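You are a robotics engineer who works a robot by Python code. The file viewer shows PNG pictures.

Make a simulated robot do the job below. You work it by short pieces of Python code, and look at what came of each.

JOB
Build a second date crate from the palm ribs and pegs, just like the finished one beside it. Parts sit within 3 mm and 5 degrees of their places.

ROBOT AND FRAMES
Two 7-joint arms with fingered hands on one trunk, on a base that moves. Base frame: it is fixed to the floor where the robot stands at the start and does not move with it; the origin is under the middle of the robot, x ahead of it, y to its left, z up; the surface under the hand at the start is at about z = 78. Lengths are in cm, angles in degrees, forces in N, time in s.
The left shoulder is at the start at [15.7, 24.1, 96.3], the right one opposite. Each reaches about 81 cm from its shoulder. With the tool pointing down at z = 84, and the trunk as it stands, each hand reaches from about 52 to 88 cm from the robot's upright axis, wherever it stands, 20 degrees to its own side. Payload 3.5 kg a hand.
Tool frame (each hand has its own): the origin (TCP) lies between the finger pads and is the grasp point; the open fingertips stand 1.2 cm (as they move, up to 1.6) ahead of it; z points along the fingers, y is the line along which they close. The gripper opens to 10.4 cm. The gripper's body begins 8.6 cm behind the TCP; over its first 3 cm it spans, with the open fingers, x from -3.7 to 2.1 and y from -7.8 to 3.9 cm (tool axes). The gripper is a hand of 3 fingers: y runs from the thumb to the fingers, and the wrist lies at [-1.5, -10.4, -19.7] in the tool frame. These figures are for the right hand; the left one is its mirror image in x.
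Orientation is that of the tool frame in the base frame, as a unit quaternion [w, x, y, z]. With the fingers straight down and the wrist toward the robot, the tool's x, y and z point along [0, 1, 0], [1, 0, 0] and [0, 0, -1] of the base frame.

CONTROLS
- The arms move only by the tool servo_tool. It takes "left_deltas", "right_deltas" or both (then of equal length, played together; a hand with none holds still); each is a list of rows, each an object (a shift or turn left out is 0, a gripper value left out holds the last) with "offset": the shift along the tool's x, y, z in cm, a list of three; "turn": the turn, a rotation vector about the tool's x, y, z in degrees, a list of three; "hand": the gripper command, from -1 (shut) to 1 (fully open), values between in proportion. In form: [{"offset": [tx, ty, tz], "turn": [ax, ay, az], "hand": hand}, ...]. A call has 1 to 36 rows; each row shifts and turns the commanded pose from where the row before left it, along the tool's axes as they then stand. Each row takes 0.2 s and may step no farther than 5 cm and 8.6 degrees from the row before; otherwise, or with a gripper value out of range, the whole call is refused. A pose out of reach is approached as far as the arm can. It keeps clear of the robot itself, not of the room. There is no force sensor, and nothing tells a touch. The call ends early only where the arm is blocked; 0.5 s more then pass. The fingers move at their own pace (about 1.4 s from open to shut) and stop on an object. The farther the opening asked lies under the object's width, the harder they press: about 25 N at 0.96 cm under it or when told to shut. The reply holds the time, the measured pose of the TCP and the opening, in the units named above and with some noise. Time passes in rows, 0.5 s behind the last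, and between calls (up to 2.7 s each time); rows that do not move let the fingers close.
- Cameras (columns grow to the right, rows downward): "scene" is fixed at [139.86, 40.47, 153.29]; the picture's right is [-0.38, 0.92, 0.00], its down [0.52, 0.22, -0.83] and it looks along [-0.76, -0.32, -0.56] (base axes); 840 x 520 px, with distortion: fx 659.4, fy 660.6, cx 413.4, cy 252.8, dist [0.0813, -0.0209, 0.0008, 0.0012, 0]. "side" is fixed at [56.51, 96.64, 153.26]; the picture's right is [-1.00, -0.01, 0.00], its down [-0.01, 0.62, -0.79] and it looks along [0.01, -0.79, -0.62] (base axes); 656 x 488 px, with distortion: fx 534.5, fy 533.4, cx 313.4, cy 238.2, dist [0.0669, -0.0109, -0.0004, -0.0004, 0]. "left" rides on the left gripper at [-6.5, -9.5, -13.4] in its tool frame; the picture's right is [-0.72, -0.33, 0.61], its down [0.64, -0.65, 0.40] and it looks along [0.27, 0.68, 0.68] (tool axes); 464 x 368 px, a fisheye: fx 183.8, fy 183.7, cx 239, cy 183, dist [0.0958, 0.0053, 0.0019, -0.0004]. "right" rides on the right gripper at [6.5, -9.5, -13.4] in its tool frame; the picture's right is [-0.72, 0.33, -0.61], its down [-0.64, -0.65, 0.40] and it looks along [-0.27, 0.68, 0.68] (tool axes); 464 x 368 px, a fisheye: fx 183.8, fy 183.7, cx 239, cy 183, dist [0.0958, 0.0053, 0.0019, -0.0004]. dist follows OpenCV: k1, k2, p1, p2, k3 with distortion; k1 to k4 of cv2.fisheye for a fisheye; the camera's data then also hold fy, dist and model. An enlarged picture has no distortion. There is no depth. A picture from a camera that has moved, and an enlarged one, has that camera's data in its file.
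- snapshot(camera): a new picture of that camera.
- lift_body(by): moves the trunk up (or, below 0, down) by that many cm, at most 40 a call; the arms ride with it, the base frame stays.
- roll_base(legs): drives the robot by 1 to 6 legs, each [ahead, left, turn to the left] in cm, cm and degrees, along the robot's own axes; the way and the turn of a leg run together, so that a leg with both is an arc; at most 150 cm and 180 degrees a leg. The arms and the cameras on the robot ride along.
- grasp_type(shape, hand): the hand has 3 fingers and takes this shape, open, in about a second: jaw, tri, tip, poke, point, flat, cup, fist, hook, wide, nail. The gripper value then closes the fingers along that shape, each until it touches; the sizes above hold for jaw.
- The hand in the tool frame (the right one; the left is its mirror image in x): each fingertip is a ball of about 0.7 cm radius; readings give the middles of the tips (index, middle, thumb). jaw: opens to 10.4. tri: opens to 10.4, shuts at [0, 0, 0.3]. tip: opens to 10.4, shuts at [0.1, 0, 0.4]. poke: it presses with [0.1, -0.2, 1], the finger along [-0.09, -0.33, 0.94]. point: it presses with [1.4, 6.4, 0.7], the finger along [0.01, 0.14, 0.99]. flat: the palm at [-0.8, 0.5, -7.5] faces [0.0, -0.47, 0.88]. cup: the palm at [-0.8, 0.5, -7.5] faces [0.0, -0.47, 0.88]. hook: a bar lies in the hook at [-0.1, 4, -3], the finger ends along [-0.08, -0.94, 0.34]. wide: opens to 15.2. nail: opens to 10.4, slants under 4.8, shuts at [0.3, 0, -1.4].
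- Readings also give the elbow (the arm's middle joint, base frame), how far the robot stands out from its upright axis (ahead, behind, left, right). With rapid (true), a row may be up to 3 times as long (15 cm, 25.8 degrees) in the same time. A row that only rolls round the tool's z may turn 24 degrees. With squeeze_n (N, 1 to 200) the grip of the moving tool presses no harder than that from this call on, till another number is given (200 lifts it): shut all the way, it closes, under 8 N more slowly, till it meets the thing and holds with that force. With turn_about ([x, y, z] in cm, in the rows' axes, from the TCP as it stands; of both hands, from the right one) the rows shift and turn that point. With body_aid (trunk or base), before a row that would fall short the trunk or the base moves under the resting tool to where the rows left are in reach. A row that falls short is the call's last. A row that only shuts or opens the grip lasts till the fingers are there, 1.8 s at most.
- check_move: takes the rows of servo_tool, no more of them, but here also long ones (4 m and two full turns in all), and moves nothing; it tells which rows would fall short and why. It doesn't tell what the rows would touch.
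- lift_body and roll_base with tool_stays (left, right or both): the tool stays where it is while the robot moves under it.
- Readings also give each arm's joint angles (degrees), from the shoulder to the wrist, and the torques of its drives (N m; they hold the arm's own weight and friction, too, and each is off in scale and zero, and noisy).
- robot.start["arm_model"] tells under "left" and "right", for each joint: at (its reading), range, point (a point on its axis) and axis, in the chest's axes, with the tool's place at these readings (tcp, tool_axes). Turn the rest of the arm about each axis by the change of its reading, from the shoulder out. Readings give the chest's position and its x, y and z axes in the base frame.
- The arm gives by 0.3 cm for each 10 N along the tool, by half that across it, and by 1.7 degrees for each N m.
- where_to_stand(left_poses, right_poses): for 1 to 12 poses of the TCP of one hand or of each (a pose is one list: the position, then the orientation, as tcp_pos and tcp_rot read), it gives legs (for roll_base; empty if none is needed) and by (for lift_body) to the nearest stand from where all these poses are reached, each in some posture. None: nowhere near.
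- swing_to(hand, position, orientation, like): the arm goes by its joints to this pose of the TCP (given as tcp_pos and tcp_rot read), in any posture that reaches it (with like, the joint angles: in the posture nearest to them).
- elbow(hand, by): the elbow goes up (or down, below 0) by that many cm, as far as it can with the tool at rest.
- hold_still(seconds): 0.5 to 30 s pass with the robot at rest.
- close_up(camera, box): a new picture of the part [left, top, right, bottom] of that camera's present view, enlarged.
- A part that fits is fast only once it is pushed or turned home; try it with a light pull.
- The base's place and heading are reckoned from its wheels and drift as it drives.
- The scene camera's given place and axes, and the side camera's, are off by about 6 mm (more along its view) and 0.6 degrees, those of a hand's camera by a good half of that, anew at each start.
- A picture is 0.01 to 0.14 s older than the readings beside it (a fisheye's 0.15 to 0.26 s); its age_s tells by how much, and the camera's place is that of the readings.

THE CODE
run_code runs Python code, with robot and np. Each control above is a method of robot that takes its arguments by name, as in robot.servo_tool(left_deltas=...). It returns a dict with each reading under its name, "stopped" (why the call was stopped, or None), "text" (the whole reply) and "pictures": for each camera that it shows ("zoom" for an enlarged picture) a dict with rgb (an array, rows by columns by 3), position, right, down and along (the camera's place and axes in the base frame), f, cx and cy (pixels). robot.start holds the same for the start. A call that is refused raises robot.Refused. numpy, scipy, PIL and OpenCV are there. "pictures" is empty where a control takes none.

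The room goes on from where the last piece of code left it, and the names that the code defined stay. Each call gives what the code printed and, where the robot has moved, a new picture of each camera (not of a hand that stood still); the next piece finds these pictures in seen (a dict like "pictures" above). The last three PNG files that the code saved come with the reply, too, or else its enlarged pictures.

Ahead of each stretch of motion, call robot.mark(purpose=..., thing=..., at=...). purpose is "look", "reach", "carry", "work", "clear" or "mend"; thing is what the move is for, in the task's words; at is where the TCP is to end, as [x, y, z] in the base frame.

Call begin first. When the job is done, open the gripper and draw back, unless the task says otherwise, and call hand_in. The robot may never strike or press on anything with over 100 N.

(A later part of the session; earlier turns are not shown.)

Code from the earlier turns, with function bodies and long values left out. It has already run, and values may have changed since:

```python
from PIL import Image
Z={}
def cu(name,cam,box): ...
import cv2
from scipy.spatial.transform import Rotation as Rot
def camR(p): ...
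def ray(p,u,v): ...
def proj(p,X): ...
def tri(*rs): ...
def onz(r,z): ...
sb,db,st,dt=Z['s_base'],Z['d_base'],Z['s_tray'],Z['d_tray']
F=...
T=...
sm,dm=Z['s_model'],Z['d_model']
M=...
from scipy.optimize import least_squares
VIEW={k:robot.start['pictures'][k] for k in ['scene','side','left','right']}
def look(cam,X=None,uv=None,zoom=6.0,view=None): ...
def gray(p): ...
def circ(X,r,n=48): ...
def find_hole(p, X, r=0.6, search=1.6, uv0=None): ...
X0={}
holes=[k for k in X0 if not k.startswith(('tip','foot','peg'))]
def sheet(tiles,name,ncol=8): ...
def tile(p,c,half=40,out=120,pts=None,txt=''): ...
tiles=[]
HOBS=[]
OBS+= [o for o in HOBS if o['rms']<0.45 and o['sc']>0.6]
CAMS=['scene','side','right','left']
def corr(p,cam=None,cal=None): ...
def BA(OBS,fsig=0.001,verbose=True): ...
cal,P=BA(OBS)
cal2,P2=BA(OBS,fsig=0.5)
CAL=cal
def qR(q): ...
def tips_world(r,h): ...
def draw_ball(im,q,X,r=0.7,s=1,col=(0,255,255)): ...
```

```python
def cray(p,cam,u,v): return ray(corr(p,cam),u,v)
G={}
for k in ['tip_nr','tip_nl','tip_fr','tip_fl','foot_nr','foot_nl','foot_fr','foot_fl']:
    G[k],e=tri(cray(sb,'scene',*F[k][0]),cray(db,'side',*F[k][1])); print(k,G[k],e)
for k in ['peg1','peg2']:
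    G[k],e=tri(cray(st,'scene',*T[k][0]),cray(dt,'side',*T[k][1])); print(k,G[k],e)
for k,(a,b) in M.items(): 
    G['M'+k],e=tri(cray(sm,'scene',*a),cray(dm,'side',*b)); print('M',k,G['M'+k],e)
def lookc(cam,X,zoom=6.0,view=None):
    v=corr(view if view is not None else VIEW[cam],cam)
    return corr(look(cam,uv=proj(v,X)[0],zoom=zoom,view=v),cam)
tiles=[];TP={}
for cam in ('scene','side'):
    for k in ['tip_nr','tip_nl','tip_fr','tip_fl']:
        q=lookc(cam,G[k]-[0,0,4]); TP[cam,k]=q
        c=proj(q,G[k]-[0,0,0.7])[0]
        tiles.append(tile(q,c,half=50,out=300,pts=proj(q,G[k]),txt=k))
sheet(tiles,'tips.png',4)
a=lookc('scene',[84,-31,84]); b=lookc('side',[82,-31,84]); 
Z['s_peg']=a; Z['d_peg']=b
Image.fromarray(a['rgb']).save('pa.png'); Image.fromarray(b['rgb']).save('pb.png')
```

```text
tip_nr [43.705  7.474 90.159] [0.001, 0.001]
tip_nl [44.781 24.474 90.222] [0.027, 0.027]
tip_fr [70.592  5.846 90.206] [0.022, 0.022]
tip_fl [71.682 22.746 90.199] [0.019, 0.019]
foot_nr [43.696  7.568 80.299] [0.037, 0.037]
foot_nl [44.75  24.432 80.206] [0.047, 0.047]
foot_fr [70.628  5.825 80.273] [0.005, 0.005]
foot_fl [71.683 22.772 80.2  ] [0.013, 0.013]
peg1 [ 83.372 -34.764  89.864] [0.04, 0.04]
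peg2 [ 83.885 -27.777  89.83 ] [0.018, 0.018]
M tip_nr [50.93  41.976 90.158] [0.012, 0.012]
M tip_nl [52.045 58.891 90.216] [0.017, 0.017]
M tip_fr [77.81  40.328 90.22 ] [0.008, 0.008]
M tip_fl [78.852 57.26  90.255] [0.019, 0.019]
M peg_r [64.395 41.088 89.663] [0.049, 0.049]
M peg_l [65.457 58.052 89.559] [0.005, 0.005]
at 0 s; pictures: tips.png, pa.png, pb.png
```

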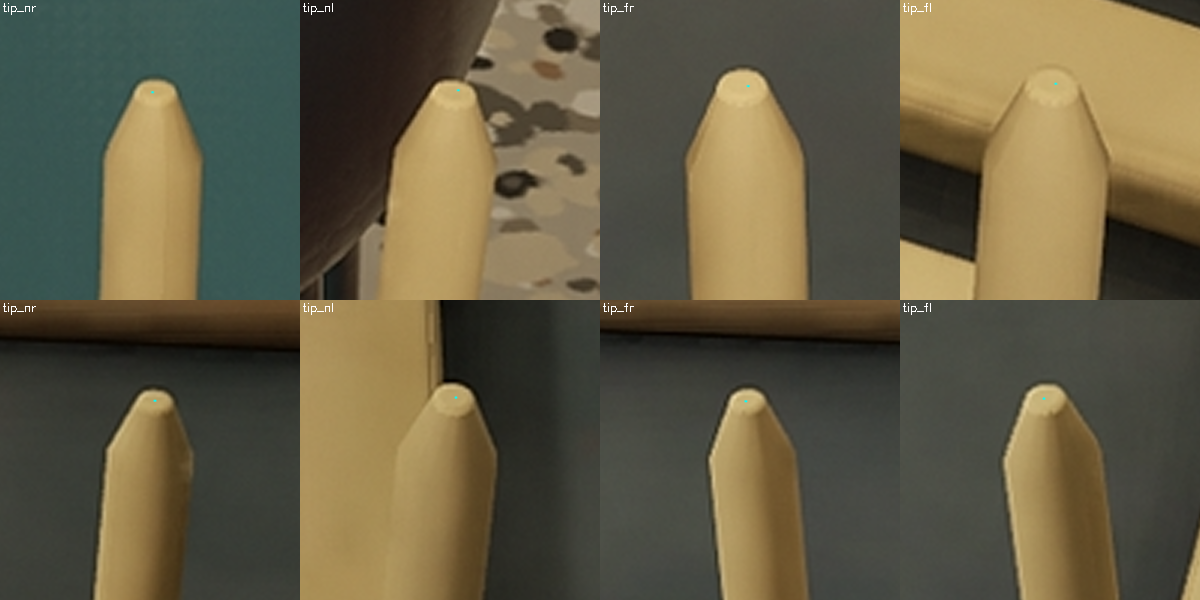

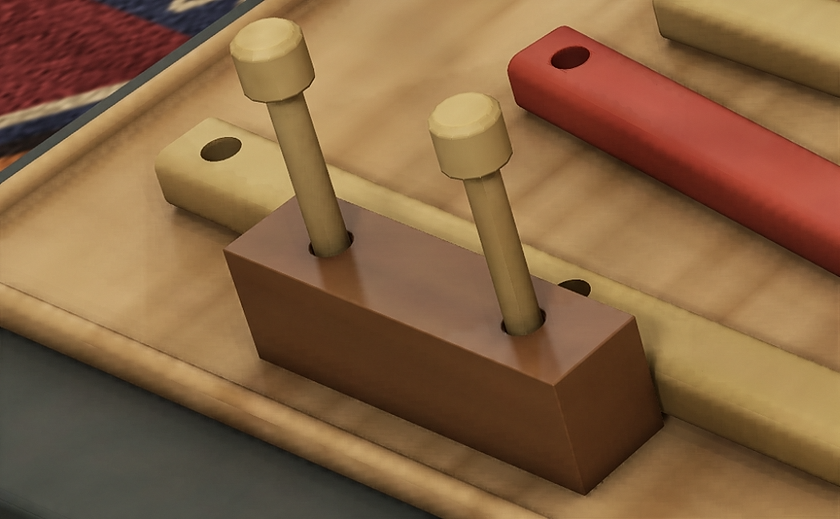

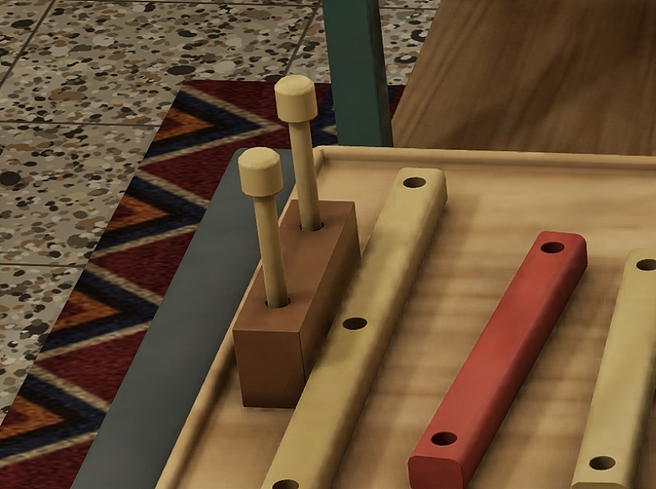

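```python
a,b=Z['s_peg'],Z['d_peg']
for n,(u,v) in {'blk_top_near_left':((635,316),(299,331)),'blk_top_far_left':((555,384),(233,330)),'blk_bot_far_left':((587,492),(244,406)),'blk_top_near_right':((305,188),(355,202)),
 'peg1top':((266,37),(294,85)),'peg2top':((465,113),(259,158)),'bh1':((331,243),(311,226)),'bh2':((524,321),(277,301))}.items():
    print(n,*tri(ray(a,*u),ray(b,*v)))
# post tips, refined from the tile picture
px={'scene':{'tip_nr':(154,93),'tip_nl':(454,94),'tip_fr':(741,88),'tip_fl':(1052,88)},'side':{'tip_nr':(155,403),'tip_nl':(452,400),'tip_fr':(747,403),'tip_fl':(1046,400)}}
POST={}
for i,k in enumerate(['tip_nr','tip_nl','tip_fr','tip_fl']):
    rs=[]
    for j,cam in enumerate(('scene','side')):
        q=TP[cam,k]; c=proj(q,G[k]-[0,0,0.7])[0]; u=np.array(px[cam][k])-[300*i,300*j]
        rs.append(ray(q,*(c+(u-150)/3)))
    POST[k[4:]],e=tri(*rs); print(k,POST[k[4:]],e)
print((POST['nr']+POST['fr'])/2,P['hole_r'],(POST['nl']+POST['fl'])/2,P['hole_l'])
q=TP['scene','tip_fr']; d=(G['tip_fr']-q['position'])@q['along']; print('post dia',117/3*d/q['f'],'tip',50/3*d/q['f'])
d=(G['peg2']-a['position'])@a['along']; print('head',74*d/a['f'],'shank',38*d/a['f'])
e1=lookc('side',P['g2_b']+[0,0,-1]); e2=lookc('scene',[72,14,80],zoom=4)
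Z['e1']=e1;Z['e2']=e2
Image.fromarray(e1['rgb']).resize((1312,978),Image.BICUBIC).save('pa.png'); Image.fromarray(e2['rgb']).save('pb.png')
```

```text
blk_top_near_left [ 82.599 -25.298  82.767] [0.01, 0.01]
blk_top_far_left [ 85.506 -25.477  82.744] [0.019, 0.019]
blk_bot_far_left [ 85.5   -25.451  78.892] [0.019, 0.019]
blk_top_near_right [ 81.773 -37.329  82.639] [0.011, 0.011]
peg1top [ 83.41  -34.807  89.83 ] [0.021, 0.021]
peg2top [ 83.882 -27.837  89.816] [0.013, 0.013]
bh1 [ 83.438 -34.814  82.781] [0.019, 0.019]
bh2 [ 83.936 -27.82   82.826] [0.002, 0.002]
tip_nr [43.698  7.494 90.14 ] [0.004, 0.004]
tip_nl [44.806 24.452 90.173] [0.008, 0.008]
tip_fr [70.581  5.781 90.139] [0.01, 0.01]
tip_fl [71.669 22.716 90.139] [0.008, 0.008]
[57.14   6.638 90.139] [57.16   6.651 80.216] [58.238 23.584 90.156] [58.25  23.581 80.216]
post dia 0.9845846046099506 tip 0.4207626515427139
head 1.8833616868089356 shank 0.9671316770099939
at 0 s; pictures: pa.png, pb.png
```

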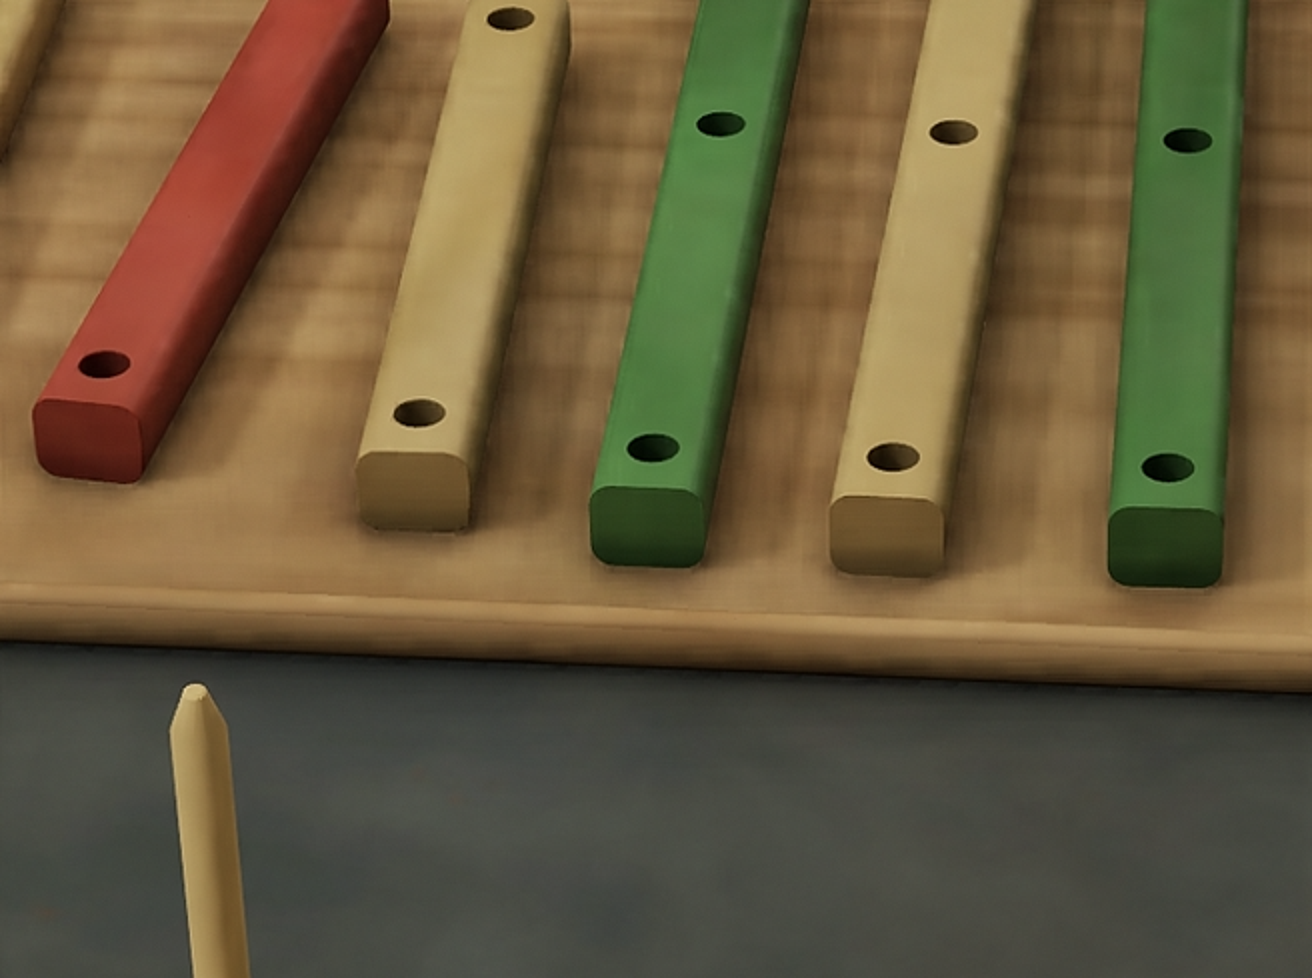

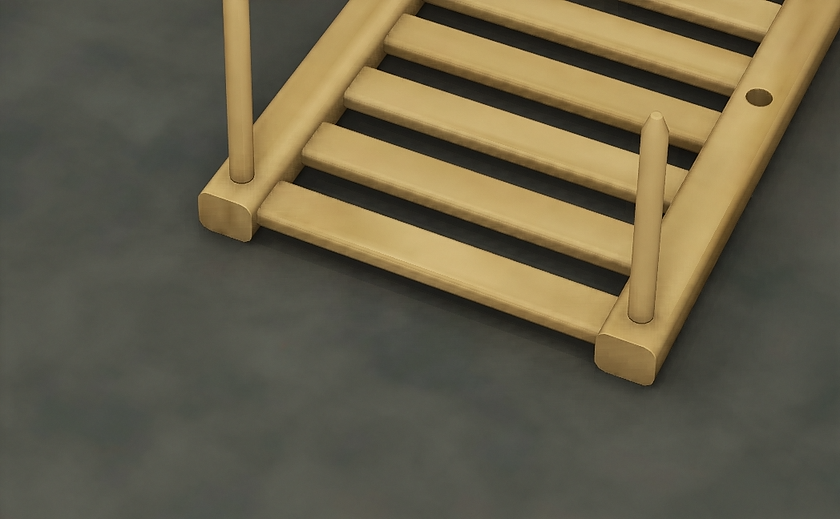

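```python
AM=robot.start['arm_model']
def chest_of(r): return np.array(r['chest position']),np.array(r['chest axes']).T
def fk(h,q,chest):
    m=AM[h]; R=np.eye(3); t=np.zeros(3); pts=[]; axs=[]
    for i in range(7):
        a=np.array(m['axis'][i]); a=a/np.linalg.norm(a); p=np.array(m['point'][i])
        pts.append(R@p+t); axs.append(R@a)
        Ri=cv2.Rodrigues(a*np.radians(q[i]-m['at'][i]))[0]
        t=R@(p-Ri@p)+t; R=R@Ri
    cp,cR=chest
    return cp+cR@(R@np.array(m['tcp'])+t), cR@R@np.array(m['tool_axes']).T, cp+np.array(pts)@cR.T, np.array(axs)@cR.T
CH=chest_of(robot.start)
print(fk('right',robot.start['right_joint angles'],CH)[:3])
def Rdown(yaw,lean=0,pitch=0):
    R0=np.array([[0,1,0],[1,0,0],[0,0,-1.]]).T
    return Rot.from_euler('z',yaw,degrees=True).as_matrix()@R0@Rot.from_euler('y',lean,degrees=True).as_matrix()@Rot.from_euler('x',pitch,degrees=True).as_matrix()
def ik(h,pos,R,q0,chest,it=120):
    rg=np.array(AM[h]['range']); q=np.array(q0,float); mid=rg.mean(1); half=(rg[:,1]-rg[:,0])/2
    for i in range(it):
        p,Rc,pts,axs=fk(h,q,chest)
        e=np.r_[pos-p,Rot.from_matrix(R@Rc.T).as_rotvec()*20]
        J=np.vstack([np.cross(axs,p-pts).T,axs.T*20])
        Ji=J.T@np.linalg.inv(J@J.T+0.5*np.eye(6))
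        g=-((q-mid)/half)**5*0.15*(i<it-15)
        dq=Ji@e+(np.eye(7)-np.linalg.pinv(J)@J)@g
        dq=np.degrees(dq); dq*=min(1,10/np.abs(dq).max()) if np.abs(dq).max()>0 else 1
        q=np.clip(q+dq,rg[:,0],rg[:,1])
    return q,np.linalg.norm(e),np.min(np.minimum(q-rg[:,0],rg[:,1]-q)),pts
q0=robot.start['right_joint angles']
poses={'red1':([42,-24.4,80.2],-5),'ps1':([46.7,-32.7,80.2],-4),'g1':([52.4,-29.2,80.2],-3),'ps2':([68.5,-26.3,80.2],-3),'red2':([74.2,-28,80.2],-11),'pl2':([81.5,-22.5,80.2],-4.6),'peg1':([83.4,-34.8,89],0),'peg1up':([83.4,-34.8,95],0),
'sn':([44.25,16,81.5],-3.7),'snH':([44.25,16,93],-3.7),'sf':([71.1,14.25,81.5],-3.7),'sfH':([71.1,14.25,93],-3.7),
'lr':([57.1,6.6,83.5],86.3),'lrH':([57.1,6.6,93],86.3),'ll':([58.2,23.6,83.5],86.3),'llH':([58.2,23.6,93],86.3)}
for dx,dy in ((0,0),(-6,0),(0,8)):
    print('shift',dx,dy)
    ch=(CH[0]+[dx,dy,0],CH[1])
    for k,(p,y) in poses.items():
        q,e,mg,pts=ik('right',np.array(p),Rdown(y),q0,ch); print('%7s'%k,q.round(0),'err %.2f margin %.0f'%(e,mg),'elbow',pts[3].round(0))
```

```text
(array([ 41.183, -32.868, 109.003]), array([[ 0.001,  1.   , -0.   ],
       [ 1.   , -0.001, -0.   ],
       [-0.   , -0.   , -1.   ]]), array([[ 15.775, -17.41 ,  96.248],
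       [ 15.775, -24.11 ,  96.248],
       [ 17.828, -32.529,  98.871],
       [ 23.569, -51.138, 107.506],
       [ 26.52 , -47.191, 115.466],
       [ 30.745, -34.367, 128.728],
       [ 34.058, -34.371, 124.34 ]]))
shift 0 0
   red1 [114.  79. -77. 144.  66. -92.  85.] err 10.49 margin 0 elbow [ 24. -53.  97.]
    ps1 [ 97.  92. -65. 144.  67. -76.  61.] err 1.09 margin 0 elbow [ 18. -54.  97.]
     g1 [105.  76. -73. 136.  63. -81.  64.] err 0.00 margin 8 elbow [ 26. -53.  96.]
    ps2 [109.  50. -78.  98.  60. -76.  51.] err 0.00 margin 39 elbow [ 37. -45.  95.]
   red2 [109.  42. -77.  80.  58. -75.  50.] err 0.00 margin 40 elbow [ 40. -42.  95.]
    pl2 [110.  21. -73.  48.  58. -68.  32.] err 0.00 margin 44 elbow [ 45. -32.  96.]
   peg1 [124.  15. -76.   7.  80. -65.  -9.] err 1.33 margin 5 elbow [ 45. -32. 102.]
 peg1up [130.  12. -75.   2.  78. -68. -11.] err 2.19 margin 0 elbow [ 44. -30. 105.]
     sn [135. -20. -94.  95.  78. -94. 118.] err 0.00 margin 3 elbow [ 41. -11. 107.]
    snH [149. -17. -85.  86.  90. -97. 107.] err 0.00 margin 6 elbow [ 38. -12. 113.]
     sf [117. -23. -83.  25.  56. -76.  59.] err 10.38 margin 0 elbow [ 42. -10.  99.]
    sfH [132. -23. -83.  10.  69. -79.  48.] err 6.99 margin 0 elbow [ 41. -10. 105.]
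     lr [109.  12. -71.  83.  94. -72. -17.] err 0.00 margin 35 elbow [ 46. -28.  95.]
    lrH [119.   9. -67.  75. 102. -80. -17.] err 0.00 margin 32 elbow [ 46. -26. 101.]
     ll [117. -23. -75.  31. 100. -68. -31.] err 3.27 margin 0 elbow [ 42. -10.  99.]
    llH [130. -23. -68.  15. 104. -78. -37.] err 11.78 margin 0 elbow [ 41. -10. 106.]
shift -6 0
   red1 [114.  70. -81. 144.  62. -90.  81.] err 2.04 margin 0 elbow [ 23. -51.  97.]
    ps1 [102.  81. -70. 133.  64. -77.  58.] err 0.00 margin 11 elbow [ 17. -54.  96.]
     g1 [107.  68. -76. 123.  62. -79.  59.] err 0.00 margin 21 elbow [ 24. -51.  96.]
    ps2 [108.  41. -75.  79.  60. -72.  42.] err 0.00 margin 43 elbow [ 34. -42.  95.]
   red2 [109.  29. -73.  55.  57. -70.  37.] err 0.00 margin 45 elbow [ 37. -36.  95.]
    pl2 [115.   8. -88.  18.  77. -55.  18.] err 2.78 margin 16 elbow [ 40. -23.  97.]
   peg1 [121.  13. -84.   5.  87. -59.  -8.] err 6.49 margin 3 elbow [ 39. -31. 101.]
 peg1up [126.  20. -85.  21.  83. -59.   2.] err 6.21 margin 19 elbow [ 39. -29. 104.]
     sn [130. -17. -95.  86.  72. -92. 107.] err 0.00 margin 6 elbow [ 37. -12. 105.]
    snH [145. -17. -88.  77.  85. -95.  97.] err 0.00 margin 6 elbow [ 34. -13. 111.]
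     sf [117. -20. -93.  14.  66. -66.  54.] err 15.60 margin 3 elbow [ 36. -10.  98.]
    sfH [129. -23. -90.   4.  74. -71.  44.] err 13.30 margin 0 elbow [ 36. -12. 104.]
     lr [110.   5. -69.  62.  96. -75. -31.] err 0.00 margin 28 elbow [ 40. -24.  96.]
    lrH [121.   1. -65.  51. 101. -83. -32.] err 0.00 margin 24 elbow [ 39. -22. 102.]
     ll [119. -23. -69.   4. 100. -69. -50.] err 11.69 margin 0 elbow [ 37. -11.  99.]
    llH [128. -20. -67.  13. 102. -74. -41.] err 13.69 margin 3 elbow [ 35. -10. 105.]
shift 0 8
   red1 [ 96. 103. -62. 144.  69. -73.  63.] err 7.98 margin 0 elbow [ 12. -46.  99.]
    ps1 [ 94. 105. -66. 136.  74. -62.  42.] err 0.00 margin 8 elbow [ 11. -46.  99.]
     g1 [ 98.  89. -67. 130.  69. -70.  47.] err 0.00 margin 14 elbow [ 19. -46.  96.]
    ps2 [105.  59. -73.  94.  64. -72.  39.] err 0.00 margin 43 elbow [ 34. -40.  95.]
   red2 [107.  49. -73.  76.  61. -71.  38.] err 0.00 margin 44 elbow [ 38. -37.  95.]
    pl2 [109.  28. -70.  45.  62. -66.  22.] err 0.00 margin 43 elbow [ 44. -28.  96.]
   peg1 [124.  22. -80.   6.  87. -64. -17.] err 3.15 margin 4 elbow [ 44. -27. 102.]
 peg1up [128.  28. -80.  21.  82. -66.  -8.] err 3.59 margin 19 elbow [ 43. -26. 105.]
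     sn [137.  -6. -96. 114.  78. -93. 123.] err 0.00 margin 17 elbow [ 43. -10. 108.]
    snH [149.  -2. -85. 106.  92. -97. 111.] err 0.00 margin 18 elbow [ 40. -12. 114.]
     sf [117.  -6. -86.  56.  57. -81.  68.] err 0.00 margin 17 elbow [ 45. -10.  98.]
    sfH [130. -12. -82.  43.  67. -85.  57.] err 0.00 margin 11 elbow [ 43.  -7. 105.]
     lr [107.  25. -69.  92.  98. -74. -21.] err 0.00 margin 41 elbow [ 44. -27.  94.]
    lrH [118.  22. -65.  84. 106. -82. -20.] err 0.00 margin 33 elbow [ 45. -25. 100.]
     ll [112.  -5. -73.  62.  94. -70. -21.] err 0.00 margin 18 elbow [ 46. -11.  97.]
    llH [123.  -9. -68.  52. 100. -78. -23.] err 0.00 margin 14 elbow [ 44.  -9. 103.]
at 0 s; pictures: none, as the robot has not moved
```

```python
S=corr(VIEW['scene'],'scene'); D=corr(VIEW['side'],'side')
print('table edge',[onz(ray(D,*u),78.2) for u in [(400,165),(415,330),(431,480)]],[onz(ray(S,*u),78.2) for u in [(385,252),(620,312),(806,364)]])
def quat(R): q=Rot.from_matrix(R).as_quat(); return [float(q[3]),float(q[0]),float(q[1]),float(q[2])]
L=[list(poses[k][0])+quat(Rdown(poses[k][1])) for k in ['red1','ps1','pl2','peg1up','sn','snH','sf','sfH','lr','ll','llH']]
r=robot.where_to_stand(right_poses=L); print(r['text'])
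def chest_at(dx,dy,th):
    Rz=Rot.from_euler('z',th,degrees=True).as_matrix(); c0=np.array([0.3,0.11,0])
    return c0+[dx,dy,0]+Rz@(CH[0]-c0),Rz@CH[1]
import time
t=time.time()
qs={}
res=[]
for th in (-10,0,10,20):
  for dx in (-6,-3,0,3):
    for dy in (8,13,18):
        ch=chest_at(dx,dy,th); out=[]
        for k in ['red1','ps1','pl2','peg1up','sn','sfH','llH']:
            p,y=poses[k]
            q,e,mg,pts=ik('right',np.array(p),Rdown(y),[108,45,-75,95,65,-75,50 if y<45 else -20],ch,it=45)
            out.append('%s %5.1f'%(k,mg if e<0.1 else -e))
        print(th,dx,dy,' '.join(out))
print(time.time()-t)
```

```text
table edge [array([ 34.546, -32.647,  78.2  ]), array([38.818, 27.965, 78.2  ]), array([40.619, 56.451, 78.2  ])] [array([37.373, -9.868, 78.2  ]), array([39.034, 37.783, 78.2  ]), array([41.189, 66.784, 78.2  ])]
legs: [[7.5, 7.5, 0.0], [0.0, 0.0, 30.0]]
by: 20.0
-10 -6 8 red1   8.1 ps1  25.2 pl2  -7.1 peg1up -12.6 sn   7.9 sfH -16.8 llH -13.1
-10 -6 13 red1  11.8 ps1  31.3 pl2  -7.6 peg1up -14.0 sn  17.3 sfH -12.3 llH  -9.0
-10 -6 18 red1  17.2 ps1  39.0 pl2  -8.5 peg1up -15.6 sn  24.2 sfH  -7.8 llH  -4.9
-10 -3 8 red1   1.8 ps1  18.8 pl2  -4.3 peg1up  -9.9 sn   7.5 sfH -14.9 llH -12.2
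-10 -3 13 red1   5.8 ps1  25.2 pl2  -4.8 peg1up -11.3 sn  16.8 sfH -10.5 llH -10.2
-10 -3 18 red1  11.5 ps1  33.0 pl2  -5.7 peg1up -13.0 sn  23.3 sfH  -6.1 llH   4.4
-10 0 8 red1  -2.9 ps1  12.8 pl2  -1.5 peg1up  -7.3 sn   6.5 sfH -16.4 llH -10.8
-10 0 13 red1   0.0 ps1  19.5 pl2  -2.1 peg1up  -8.7 sn  15.7 sfH  -6.0 llH   1.2
-10 0 18 red1   6.2 ps1  27.5 pl2  -3.0 peg1up -10.4 sn  21.3 sfH  10.0 llH  12.5
-10 3 8 red1  -7.0 ps1   7.2 pl2  33.9 peg1up  -4.8 sn   5.1 sfH  -9.3 llH  -4.1
-10 3 13 red1  -3.8 ps1  14.2 pl2  27.1 peg1up  -6.2 sn  14.0 sfH   5.6 llH   7.6
-10 3 18 red1   1.4 ps1  22.6 pl2  -0.3 peg1up  -8.0 sn  16.7 sfH  16.5 llH  17.1
0 -6 8 red1   0.5 ps1  18.7 pl2  -3.1 peg1up  -9.2 sn  20.9 sfH  -6.2 llH  -4.3
0 -6 13 red1   5.5 ps1  25.9 pl2  -3.9 peg1up -10.9 sn  21.4 sfH  -0.4 llH  11.8
0 -6 18 red1  12.2 ps1  34.5 pl2  -4.9 peg1up -12.9 sn  20.1 sfH  20.0 llH  23.2
0 -3 8 red1  -3.7 ps1  13.1 pl2  -0.5 peg1up  -6.7 sn  19.5 sfH  -3.1 llH   6.9
0 -3 13 red1   0.2 ps1  20.5 pl2  -1.2 peg1up  -8.3 sn  20.8 sfH  16.9 llH  19.0
0 -3 18 red1   7.3 ps1  29.4 pl2  -2.3 peg1up -10.2 sn  15.1 sfH  27.5 llH  28.4
0 0 8 red1  -7.9 ps1   7.8 pl2  43.1 peg1up  -4.3 sn  17.5 sfH  11.4 llH  13.2
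0 0 13 red1  -3.5 ps1  15.6 pl2  36.8 peg1up  -5.8 sn  19.6 sfH  22.9 llH  23.2
0 0 18 red1   2.9 ps1  24.7 pl2  22.6 peg1up  -7.4 sn  10.6 sfH  27.1 llH  32.0
0 3 8 red1 -12.3 ps1   3.0 pl2  46.6 peg1up  -2.0 sn  15.1 sfH  16.6 llH  16.8
0 3 13 red1  -7.0 ps1  11.2 pl2  48.5 peg1up  -3.4 sn  15.9 sfH  25.3 llH  26.1
0 3 18 red1  -0.7 ps1  20.7 pl2  47.8 peg1up  -4.6 sn   6.5 sfH  25.3 llH  34.8
10 -6 8 red1  -2.8 ps1  15.8 pl2  14.2 peg1up  -6.6 sn  19.1 sfH  24.0 llH  26.0
10 -6 13 red1   2.8 ps1  24.2 pl2  -1.0 peg1up  -7.2 sn  16.9 sfH  27.7 llH  32.1
10 -6 18 red1  10.9 ps1  30.4 pl2  -2.3 peg1up  -9.0 sn   8.8 sfH  27.4 llH  30.9
10 -3 8 red1  -6.8 ps1  10.9 pl2  46.3 peg1up  -3.9 sn  18.9 sfH  25.7 llH  30.0
10 -3 13 red1  -1.2 ps1  19.6 pl2  38.4 peg1up  -5.4 sn  12.6 sfH  25.1 llH  33.4
10 -3 18 red1   7.0 ps1  24.8 pl2  21.5 peg1up  -8.1 sn   4.2 sfH  25.1 llH  32.2
10 0 8 red1 -10.3 ps1   6.5 pl2  47.1 peg1up  -2.0 sn  18.8 sfH  23.4 llH  32.7
10 0 13 red1  -4.1 ps1  15.6 pl2  49.1 peg1up  -3.9 sn   8.9 sfH  23.2 llH  34.5
10 0 18 red1   3.6 ps1  19.1 pl2  47.1 peg1up  -6.0 sn   0.0 sfH  23.2 llH  33.4
10 3 8 red1 -13.2 ps1   2.7 pl2  45.3 peg1up   9.3 sn  16.1 sfH  21.8 llH  34.6
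10 3 13 red1  -6.4 ps1  12.2 pl2  47.7 peg1up  -1.8 sn   5.8 sfH  21.7 llH  35.4
10 3 18 red1   0.9 ps1  13.4 pl2  49.6 peg1up  -3.5 sn  -2.2 sfH  21.6 llH  34.4
20 -6 8 red1  -3.1 ps1  14.9 pl2  43.5 peg1up  -5.1 sn  14.5 sfH  23.6 llH  32.9
20 -6 13 red1   4.2 ps1  14.3 pl2  31.9 peg1up  -6.1 sn   5.7 sfH  23.3 llH  31.9
20 -6 18 red1   5.2 ps1  15.4 pl2  -0.7 peg1up  -9.6 sn  -1.1 sfH  23.2 llH  30.7
20 -3 8 red1  -5.9 ps1   8.9 pl2  48.8 peg1up  -2.8 sn  11.0 sfH  21.5 llH  33.9
20 -3 13 red1   0.1 ps1   8.6 pl2  50.6 peg1up  -5.1 sn   1.8 sfH  21.1 llH  33.0
20 -3 18 red1  -0.5 ps1  10.0 pl2  39.6 peg1up  -7.4 sn  -3.8 sfH  21.0 llH  31.8
20 0 8 red1  -6.4 ps1   2.7 pl2  47.6 peg1up  -1.1 sn   8.1 sfH  19.7 llH  34.7
20 0 13 red1  -2.5 ps1   2.8 pl2  49.9 peg1up  -2.7 sn  -0.9 sfH  19.3 llH  33.9
20 0 18 red1  -3.8 ps1   4.6 pl2  51.5 peg1up  -5.1 sn  -6.2 sfH  18.9 llH  32.8
20 3 8 red1  -6.9 ps1  -1.9 pl2  46.9 peg1up  31.4 sn   5.8 sfH  18.1 llH  35.4
20 3 13 red1  -4.8 ps1  -1.8 pl2  49.8 peg1up  -1.2 sn  -2.6 sfH  17.5 llH  34.6
20 3 18 red1  -6.6 ps1  -0.4 pl2  51.9 peg1up  -3.4 sn  -8.2 sfH  16.9 llH  33.6
20.94583821296692
at 0 s; pictures: scene, side
```

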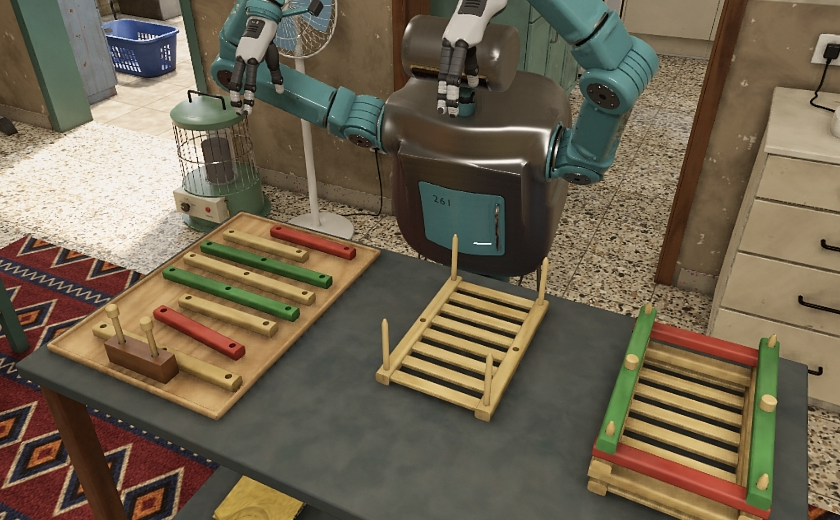

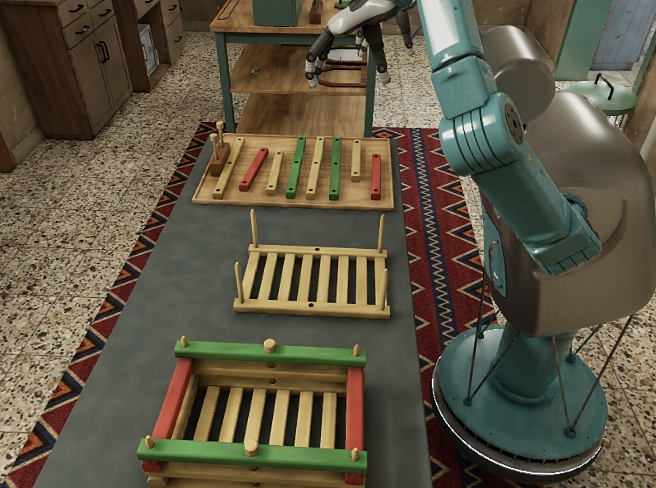

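```python
def chest_up(x,y,th,z,lean=0):
    Rz=Rot.from_euler('z',th,degrees=True).as_matrix(); Ry=Rot.from_euler('y',lean,degrees=True).as_matrix()
    return np.array([x,y,z])+Rz@[35.3*np.sin(np.radians(lean)),0,0],Rz@Ry
poses['peg1up']=([83.4,-34.8,94],-20); poses['red1H']=([42,-24.4,86],-5); poses['pl2']=([81.6,-21.5,80.2],-4.6)
KS=['red1','red1H','ps1','pl2','peg1up','sn','snH','sfH','sf','llH','lr']
def score(ch,show=False):
    out=[]
    for k in KS:
        p,y=poses[k]
        q,e,mg,pts=ik('right',np.array(p),Rdown(y),[60,45,-60,95,55,-55,50 if y<45 else -20],ch,it=40)
        out.append(mg if e<0.1 else -e)
        if show: print('%7s'%k,q.round(0),'err %.2f margin %.0f'%(e,mg),'elbow',pts[3].round(0))
    return np.array(out)
t=time.time(); res=[]
for z in (112,117,122):
  for th in (15,30):
    for sx in (20,23,26):
      for sy in (-14,-10,-6):
        c=np.array([sx,sy,0])-Rot.from_euler('z',th,degrees=True).apply([2,-24.05,0])
        s=score(chest_up(c[0],c[1],th,z)); res.append((s.min(),z,th,sx,sy,c[:2].round(1),s.round(0)))
res.sort(key=lambda a:-a[0])
print(KS)
for a in res[:14]: print(a)
print(time.time()-t)
```

```text
['red1', 'red1H', 'ps1', 'pl2', 'peg1up', 'sn', 'snH', 'sfH', 'sf', 'llH', 'lr']
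(np.float64(2.712757790805057), 122, 15, 20, -10, array([11.8, 12.7]), array([12.,  3., 29., 34.,  9.,  6.,  3., 32., 40., 46., 47.]))
(np.float64(2.312986920425459), 122, 30, 20, -10, array([6.2, 9.8]), array([12.,  3., 28., 34.,  9.,  6.,  2., 33., 45., 53., 47.]))
(np.float64(0.45911161280358215), 122, 15, 23, -10, array([14.8, 12.7]), array([10.,  0., 26., 52., 44.,  2.,  1., 28., 40., 47., 40.]))
(np.float64(0.45775762685465793), 122, 30, 23, -10, array([9.2, 9.8]), array([10.,  0., 22., 52., 44.,  2.,  1., 29., 41., 50., 40.]))
(np.float64(0.0), 122, 15, 23, -6, array([14.8, 16.7]), array([15.,  6., 24., 46., 30.,  4.,  0., 29., 40., 44., 38.]))
(np.float64(0.0), 122, 30, 23, -6, array([ 9.2, 13.8]), array([15.,  6., 11., 46., 30.,  3.,  0., 30., 42., 44., 38.]))
(np.float64(-0.10361223259182883), 122, 15, 26, -6, array([17.8, 16.7]), array([14.,  5., 18., 60., 50.,  1., -0., 25., 36., 37., 32.]))
(np.float64(-0.48991113342273485), 122, 30, 26, -6, array([12.2, 13.8]), array([14.,  5.,  8., 60., 50., -0.,  0., 26., 38., 37., 32.]))
(np.float64(-1.0280213292980664), 117, 15, 20, -6, array([11.8, 16.7]), array([10.,  3., 29., 40., -1., -0.,  5., 29., 39., 47., 40.]))
(np.float64(-1.0443909630592683), 112, 15, 20, -6, array([11.8, 16.7]), array([ 4., -1., 24., 48., -1.,  0.,  4., 26., 34., 43., 37.]))
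(np.float64(-1.0744881479576966), 112, 30, 20, -6, array([ 6.2, 13.8]), array([ 4., -1., 15., 48., -1.,  0.,  4., 25., 35., 44., 37.]))
(np.float64(-1.1814540577816757), 117, 30, 20, -6, array([ 6.2, 13.8]), array([10.,  3., 22., 40., -1.,  1.,  5., 29., 40., 48., 40.]))
(np.float64(-1.2938519460341091), 122, 30, 26, -10, array([12.2,  9.8]), array([ 8., -1., 16., 65., 59., -1.,  0., 25., 36., 43., 33.]))
(np.float64(-1.3431542116924706), 122, 15, 26, -10, array([17.8, 12.7]), array([ 8., -1., 23., 65., 59., -0.,  0., 24., 35., 43., 33.]))
29.36688995361328
at 0 s; pictures: none, as the robot has not moved
```

```python
poses.update({'red1':([41.7,-27.4,80.2],-5),'red1H':([41.7,-27.4,84],-5),'pl2':([81.5,-22.3,80.2],-4.6),'pl2H':([81.5,-22.3,86],-4.6),
 'sfo':([70.9,11.3,85.5],-3.7),'llo':([51.1,24,83.5],86.3),'lroH':([50,7.1,93],86.3)})
KS=['red1','red1H','ps1','pl2','pl2H','sn','snH','sf','sfH','ll','llH','lroH']
def score(ch,show=False):
    out=[]
    for k in KS:
        p,y=poses[k]
        q,e,mg,pts=ik('right',np.array(p),Rdown(y),[108,45,-75,95,65,-75,50 if y<45 else -20],ch,it=40)
        out.append(mg if e<0.1 else -e)
        if show: print('%7s'%k,q.round(0),'err %.2f margin %.0f'%(e,mg),'elbow',pts[3].round(0))
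    return np.array(out)
res=[]
for th in (0,5,10):
  for dx in (-3,-1.5,0):
    for dy in (12,14,16,18):
        s=score(chest_at(dx,dy,th)); res.append((round(s.min(),1),th,dx,dy,s.round(0)))
res.sort(key=lambda a:-a[0]); print(KS)
for a in res[:10]: print(a)
score(chest_at(res[0][2],res[0][3],res[0][1]),True)
```

```text
['red1', 'red1H', 'ps1', 'pl2', 'pl2H', 'sn', 'snH', 'sf', 'sfH', 'll', 'llH', 'lroH']
(np.float64(7.4), 5, -1.5, 18, array([10., 11., 27., 25.,  9.,  7., 15., 32., 26., 41., 33., 31.]))
(np.float64(7.4), 10, -3, 16, array([ 8., 10., 25., 31., 23.,  7., 14., 31., 25., 41., 33., 31.]))
(np.float64(6.0), 5, -1.5, 16, array([ 6.,  8., 23., 32., 24., 11., 16., 31., 26., 40., 33., 31.]))
(np.float64(5.4), 10, -1.5, 16, array([ 7.,  9., 22., 43., 38.,  5., 14., 29., 24., 41., 33., 30.]))
(np.float64(5.3), 5, 0, 18, array([ 8., 10., 25., 39., 33.,  5., 15., 30., 25., 41., 33., 31.]))
(np.float64(4.8), 10, -3, 14, array([ 5.,  7., 22., 37., 30., 11., 14., 31., 25., 41., 33., 31.]))
(np.float64(4.2), 0, 0, 16, array([ 4.,  6., 21., 31., 22., 14., 17., 32., 27., 32., 29., 32.]))
(np.float64(4.2), 5, 0, 16, array([ 4.,  6., 21., 44., 39.,  9., 15., 30., 25., 41., 34., 31.]))
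(np.float64(3.5), 10, 0, 16, array([ 5.,  7., 19., 50., 44.,  3., 14., 28., 23., 42., 34., 27.]))
(np.float64(3.0), 10, -1.5, 14, array([ 3.,  5., 19., 47., 42.,  9., 14., 29., 24., 41., 34., 31.]))
   red1 [103. 126. -77. 134.  84. -55.  23.] err 0.00 margin 10 elbow [  3. -32.  99.]
  red1H [108. 124. -70. 133.  90. -65.  22.] err 0.00 margin 11 elbow [  4. -32.  98.]
    ps1 [101. 117. -76. 117.  89. -54.  13.] err 0.00 margin 27 elbow [  8. -34.  99.]
    pl2 [111.  36. -68.  27.  71. -62.  -1.] err 0.00 margin 25 elbow [ 44. -18.  97.]
   pl2H [120.  28. -64.  11.  68. -65.  -9.] err 0.08 margin 9 elbow [ 45. -14. 101.]
     sn [134.  21. -96. 137.  75. -97. 123.] err 0.00 margin 7 elbow [ 44. -10. 107.]
    snH [ 148.   24.  -85.  127.   93. -100.  111.] err 0.00 margin 15 elbow [ 40. -12. 113.]
     sf [114.  21. -83.  80.  56. -83.  68.] err 0.00 margin 32 elbow [ 46. -10.  97.]
    sfH [127.  17. -81.  71.  66. -89.  60.] err 0.00 margin 26 elbow [ 45.  -8. 104.]
     ll [107.  20. -68.  85.  94. -74. -19.] err 0.00 margin 41 elbow [ 46. -10.  94.]
    llH [118.  17. -65.  77. 101. -82. -19.] err 0.00 margin 33 elbow [ 46.  -8. 100.]
   lroH [114.  50. -59. 109. 114. -84. -16.] err 0.00 margin 31 elbow [ 39. -24.  98.]
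at 0 s; pictures: none, as the robot has not moved
```

```python
def pose_of(r,h): return np.array(r[h+'_tcp_pos'],float),qR(r[h+'_tcp_rot']).as_matrix()
def rows_from(p0,R0,seq):
    rows=[]
    for s in seq:
        p,R=s[0],s[1]
        row={'offset':[float(v) for v in R0.T@(np.array(p)-p0)],'turn':[float(v) for v in np.degrees(Rot.from_matrix(R0.T@R).as_rotvec())]}
        if len(s)>2 and s[2] is not None: row['hand']=float(s[2])
        rows.append(row); p0,R0=np.array(p,float),R
    return rows
def emu(p,R,dx,dy,th):
    Rz=Rot.from_euler('z',-th,degrees=True).as_matrix(); c0=np.array([0.3,0.11,0])
    return c0+Rz@(np.array(p)-c0-[dx,dy,0]),Rz@R
STD=(-1.5,16.5,5)
p0,R0=pose_of(robot.start,'right')
def test(seq,std=STD):
    s=[(np.array([55,-30,100.]),Rdown(0))]+[emu(p,Rdown(y),*std) for p,y in seq]
    r=robot.check_move(right_deltas=rows_from(p0,R0,s)); print(r['text'][:900]); print('--')
test([([46.7,-32.7,86],-4),([46.7,-32.7,80.2],-4),([46.7,-32.7,86],-4),([53,-10,94],-4),([48,16,94],-4),([44.25,16,93],-3.7),([44.25,16,81.5],-3.7),([44.25,16,93],-3.7)])
test([([46.7,-32.7,86],-4),([46.7,-32.7,80.2],-4),([46.7,-32.7,86],-4),([60,-10,94],-4),([71.1,14.25,93],-3.7),([71.1,14.25,81.5],-3.7),([71.1,14.25,93],-3.7)])
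test([([42,-27,86],-4),([41.7,-27.4,80.2],-4),([41.7,-27.4,84],-4),([55,-20,92],-4),([71.1,14.25,93],-3.7),([71.1,14.25,85.5],-3.7)])
test([([42,-24.4,86],-4),([42,-24.4,80.2],-4),([42,-24.4,84],-4),([55,-20,92],-4),([71.1,14.25,93],-3.7),([71.1,14.25,85.5],-3.7)])
test([([81.5,-22.3,86],-4),([81.5,-22.3,80.2],-4),([80.5,-22.3,84],-4),([70,-20,93],20),([51.1,24,93],86.3),([51.1,24,83.5],86.3)])
test([([57.7,-29.5,86],-4),([57.7,-29.5,80.2],-4),([57.7,-29.5,86],-4),([60,-15,93],30),([57.1,6.6,93],86.3),([57.1,6.6,83.5],86.3)])
```

```text
every row is in reach
right fingertips at the last pose, as now bent (base frame): [[51.4, -4.7, 92.6], [51.2, -6.4, 92.5], [39.7, -3.5, 92.7]]
--
every row is in reach
right fingertips at the last pose, as now bent (base frame): [[78.0, -8.7, 92.6], [77.8, -10.4, 92.5], [66.3, -7.6, 92.7]]
--
every row is in reach
right fingertips at the last pose, as now bent (base frame): [[78.0, -8.7, 85.1], [77.8, -10.4, 85.0], [66.3, -7.6, 85.2]]
--
every row is in reach
right fingertips at the last pose, as now bent (base frame): [[78.0, -8.7, 85.1], [77.8, -10.4, 85.0], [66.3, -7.6, 85.2]]
--
every row is in reach
right fingertips at the last pose, as now bent (base frame): [[53.4, 8.8, 83.1], [55.1, 8.6, 83.0], [52.2, -2.9, 83.2]]
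--
every row is in reach
right fingertips at the last pose, as now bent (base frame): [[57.8, -9.0, 83.1], [59.5, -9.2, 83.0], [56.7, -20.7, 83.2]]
--
at 0 s; pictures: scene, side
```

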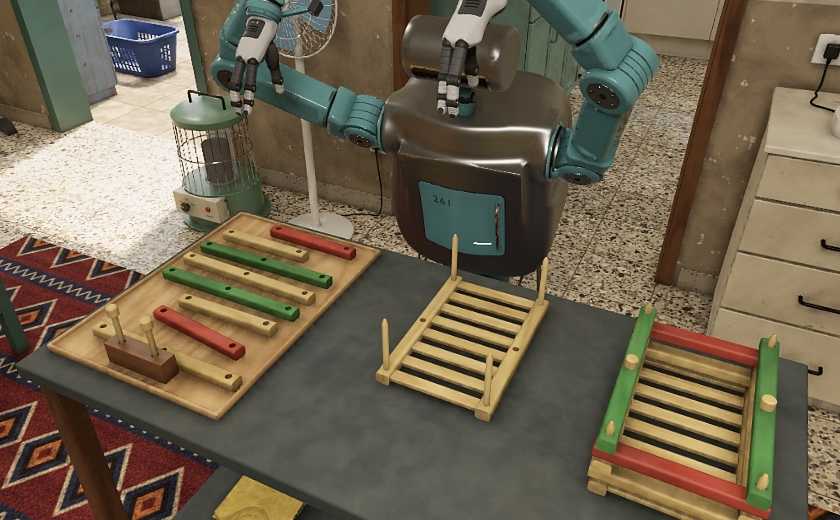

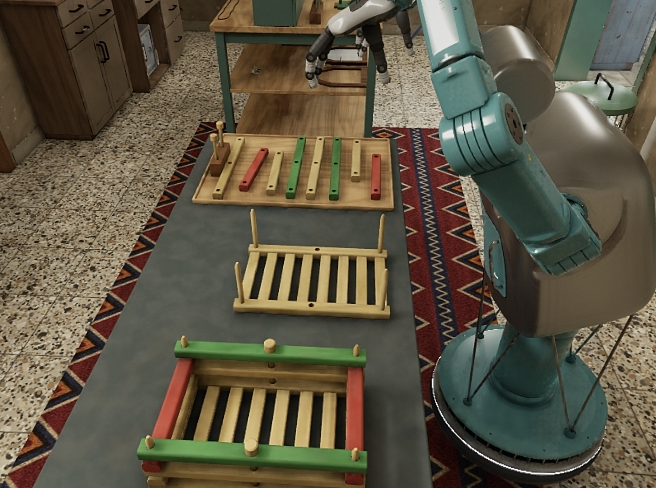

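```python
robot.mark(purpose='reach',thing='plain short palm rib',at=[46.7,-32.7,80.2])
r=robot.roll_base(legs=[[-0.8,16.5,5.0]]); print(r['text']); LAST=r
```

```text
time_s: 1.7
left_tcp_pos: [49.29, 31.24, 119.38]
left_tcp_rot: [-0.001, 0.676, 0.737, 0.0]
left_finger_gap: 10.35
left_shape: jaw
left_fingertips: [[-0.61, 5.8, 0.28], [1.07, 5.96, 0.37], [-0.03, -5.91, 0.21]]
left_joint angles: [161.4, 16.1, -70.6, 66.7, 91.8, -115.2, 53.0]
left_joint torques: [10.21, 1.04, 3.36, -1.55, -0.36, 0.45, 0.01]
left_elbow: [30.17, 49.57, 118.98]
right_tcp_pos: [42.25, -12.31, 109.02]
right_tcp_rot: [0.0, 0.677, 0.736, 0.0]
right_finger_gap: 10.36
right_shape: jaw
right_fingertips: [[0.59, 5.84, 0.23], [-1.09, 5.87, 0.36], [0.04, -5.85, 0.18]]
right_joint angles: [164.7, 68.4, -74.0, 112.1, 107.7, -115.2, 48.5]
right_joint torques: [2.96, -7.14, 2.04, -3.2, -0.26, 0.77, 0.13]
right_elbow: [26.43, -32.1, 107.46]
trunk travel left (down, up): [-6.5, 68.9]
robot x, y, heading: [-1.37, 16.99, 4.8]
stands out: [59.4, 24.0, 37.4, 58.0]
chest position: [12.22, 18.07, 97.06]
chest axes: [[0.9193, 0.0786, -0.3857], [-0.0853, 0.9964, -0.0003], [0.3842, 0.0332, 0.9226]]
at 2 s; pictures: scene, right, left, side
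```

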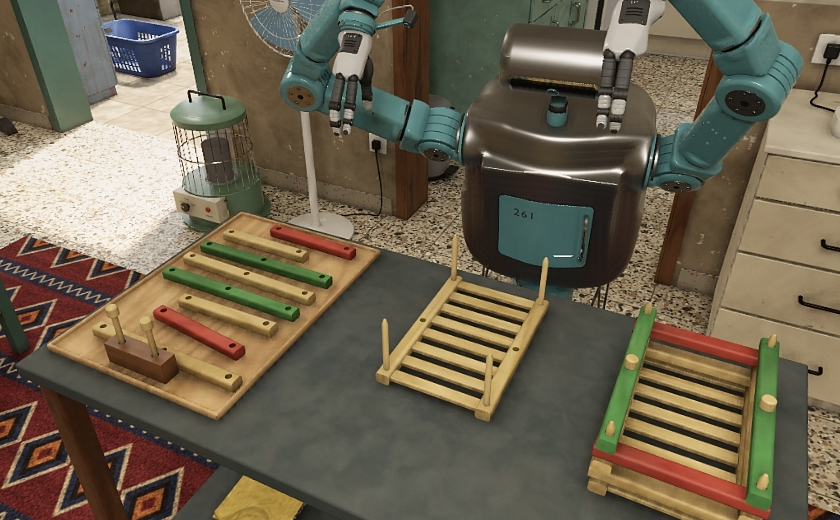

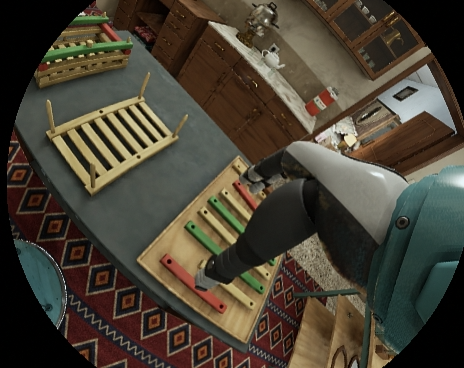

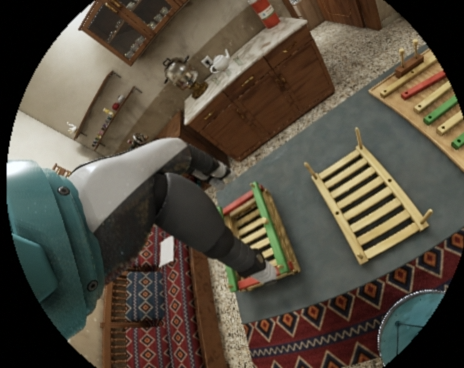

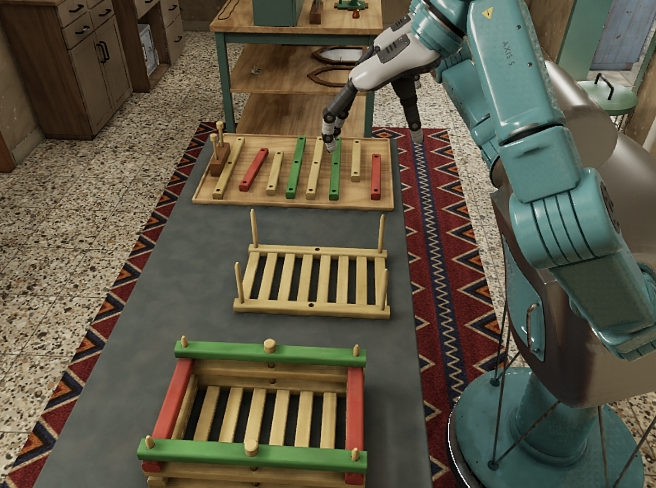

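```python
LM={k:P[k].copy() for k in P}
def locate(cam,view,LMs,guess=None,minsc=0.6,show=None,search=1.0):
    # world pose of a hand camera from holes; returns world<-reading transform (R,t) and details
    Rg,tg=guess if guess is not None else (np.eye(3),np.zeros(3))
    def tw(q,Rw,t):
        q=dict(q); q['position']=Rw@q['position']+t
        for a in('right','down','along'): q[a]=Rw@q[a]
        return q
    v=tw(corr(view,cam),Rg,tg); obs=[];tiles=[]
    for k,X in LMs.items():
        if (X-v['position'])@v['along']<0.45*np.linalg.norm(X-v['position']): continue
        uv=proj(v,X)[0]
        if not(12<uv[0]<452 and 12<uv[1]<356): continue
        q0=corr(look(cam,uv=uv,view=view),cam); q=tw(q0,Rg,tg)
        c,r,rms,sc=find_hole(q,X,r=0.548,search=search)
        ok=rms<0.6 and sc>minsc and abs(r-0.548)<0.03
        if show: tiles.append(tile(q,c,half=45,pts=np.vstack([c,proj(q,circ(X,r,16))-proj(q,X)[0]+c]),txt=k+(' ok' if ok else ' no')))
        if ok: obs.append((k,q0,c))
    if show and tiles: sheet(tiles,show,11)
    c0=corr(view,cam)['position']
    def T(x):
        Rw=Rot.from_rotvec(np.radians(x[3:])).as_matrix(); return Rw,c0+x[:3]-Rw@c0
    def f(x):
        Rw,t=T(x); return np.r_[np.concatenate([proj(tw(q,Rw,t),LMs[k])[0]-c for k,q,c in obs])/0.3,x/2]
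    o=least_squares(f,np.zeros(6),loss='soft_l1'); sd=np.sqrt(np.diag(np.linalg.inv(o.jac.T@o.jac)))
    print(cam,len(obs),'holes; cam shift/rot',o.x,'sd',sd,'rms px',round(0.3*np.sqrt(np.mean(o.fun[:-6]**2)),2))
    return T(o.x),[(k,{a:b for a,b in q.items() if a!='rgb'},c) for k,q,c in obs]
HV=[]
for h in('right','left'):
    (Rw,t),obs=locate(h,seen[h],LM,show=h+'.png',search=1.5)
    p,R=pose_of(LAST,h); print(' tcp world - reading',Rw@p+t-p)
    HV.append(dict(h=h,p=p,R=R,obs=obs,T=(Rw,t),view={a:b for a,b in seen[h].items() if a!='rgb'}))
```

```text
right 14 holes; cam shift/rot [ 0.359 -0.479  0.225  0.06  -0.02   0.   ] sd [0.028 0.031 0.023 0.031 0.037 0.017] rms px 0.09
 tcp world - reading [ 0.364 -0.465  0.222]
left 2 holes; cam shift/rot [ 0.171 -0.283 -0.024 -0.234 -0.151 -0.094] sd [1.336 1.381 0.579 1.347 1.442 0.47 ] rms px 0.0
 tcp world - reading [ 0.219 -0.353 -0.029]
at 2 s; pictures: right.png, left.png
```

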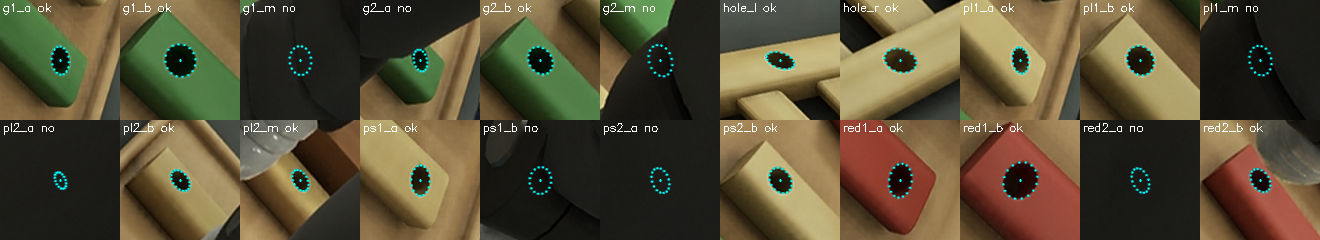

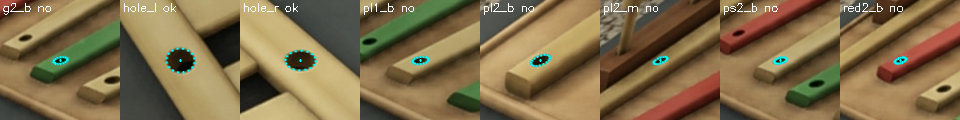

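```python
A=[]
for i in range(12):
    r=robot.snapshot(camera='right'); p=r['pictures']['right']
    if i==0: print(r.keys(), r['text'])
    A.append(np.r_[p['position'],p['along'],r.get('right_tcp_pos',[0,0,0])])
A=np.array(A); print(A[:6]); print(A.mean(0),A.std(0))
print(seen['right']['position'],LAST['right_tcp_pos'])
for i in range(3):
    z=robot.close_up(camera='right',box=[100,100,177,177]); print(z['pictures']['zoom']['position'],z.get('right_tcp_pos'))
```

```text
dict_keys(['stopped', 'text', 'taken', 'pictures']) taken
[[ 32.09   -6.65  122.34    0.704  -0.21   -0.678   0.      0.      0.   ]
 [ 32.09   -6.65  122.34    0.704  -0.21   -0.678   0.      0.      0.   ]
 [ 32.09   -6.65  122.34    0.704  -0.21   -0.678   0.      0.      0.   ]
 [ 32.09   -6.65  122.34    0.704  -0.21   -0.678   0.      0.      0.   ]
 [ 32.09   -6.65  122.34    0.704  -0.21   -0.678   0.      0.      0.   ]
 [ 32.09   -6.65  122.34    0.704  -0.21   -0.678   0.      0.      0.   ]]
[ 32.09   -6.65  122.34    0.704  -0.21   -0.678   0.      0.      0.   ] [0. 0. 0. 0. 0. 0. 0. 0. 0.]
[ 32.09  -6.65 122.34] [42.25, -12.31, 109.02]
[ 32.09  -6.65 122.34] None
[ 32.09  -6.65 122.34] None
[ 32.09  -6.65 122.34] None
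at 2 s; pictures: 168_zoom.png, 169_zoom.png, 170_zoom.png
```

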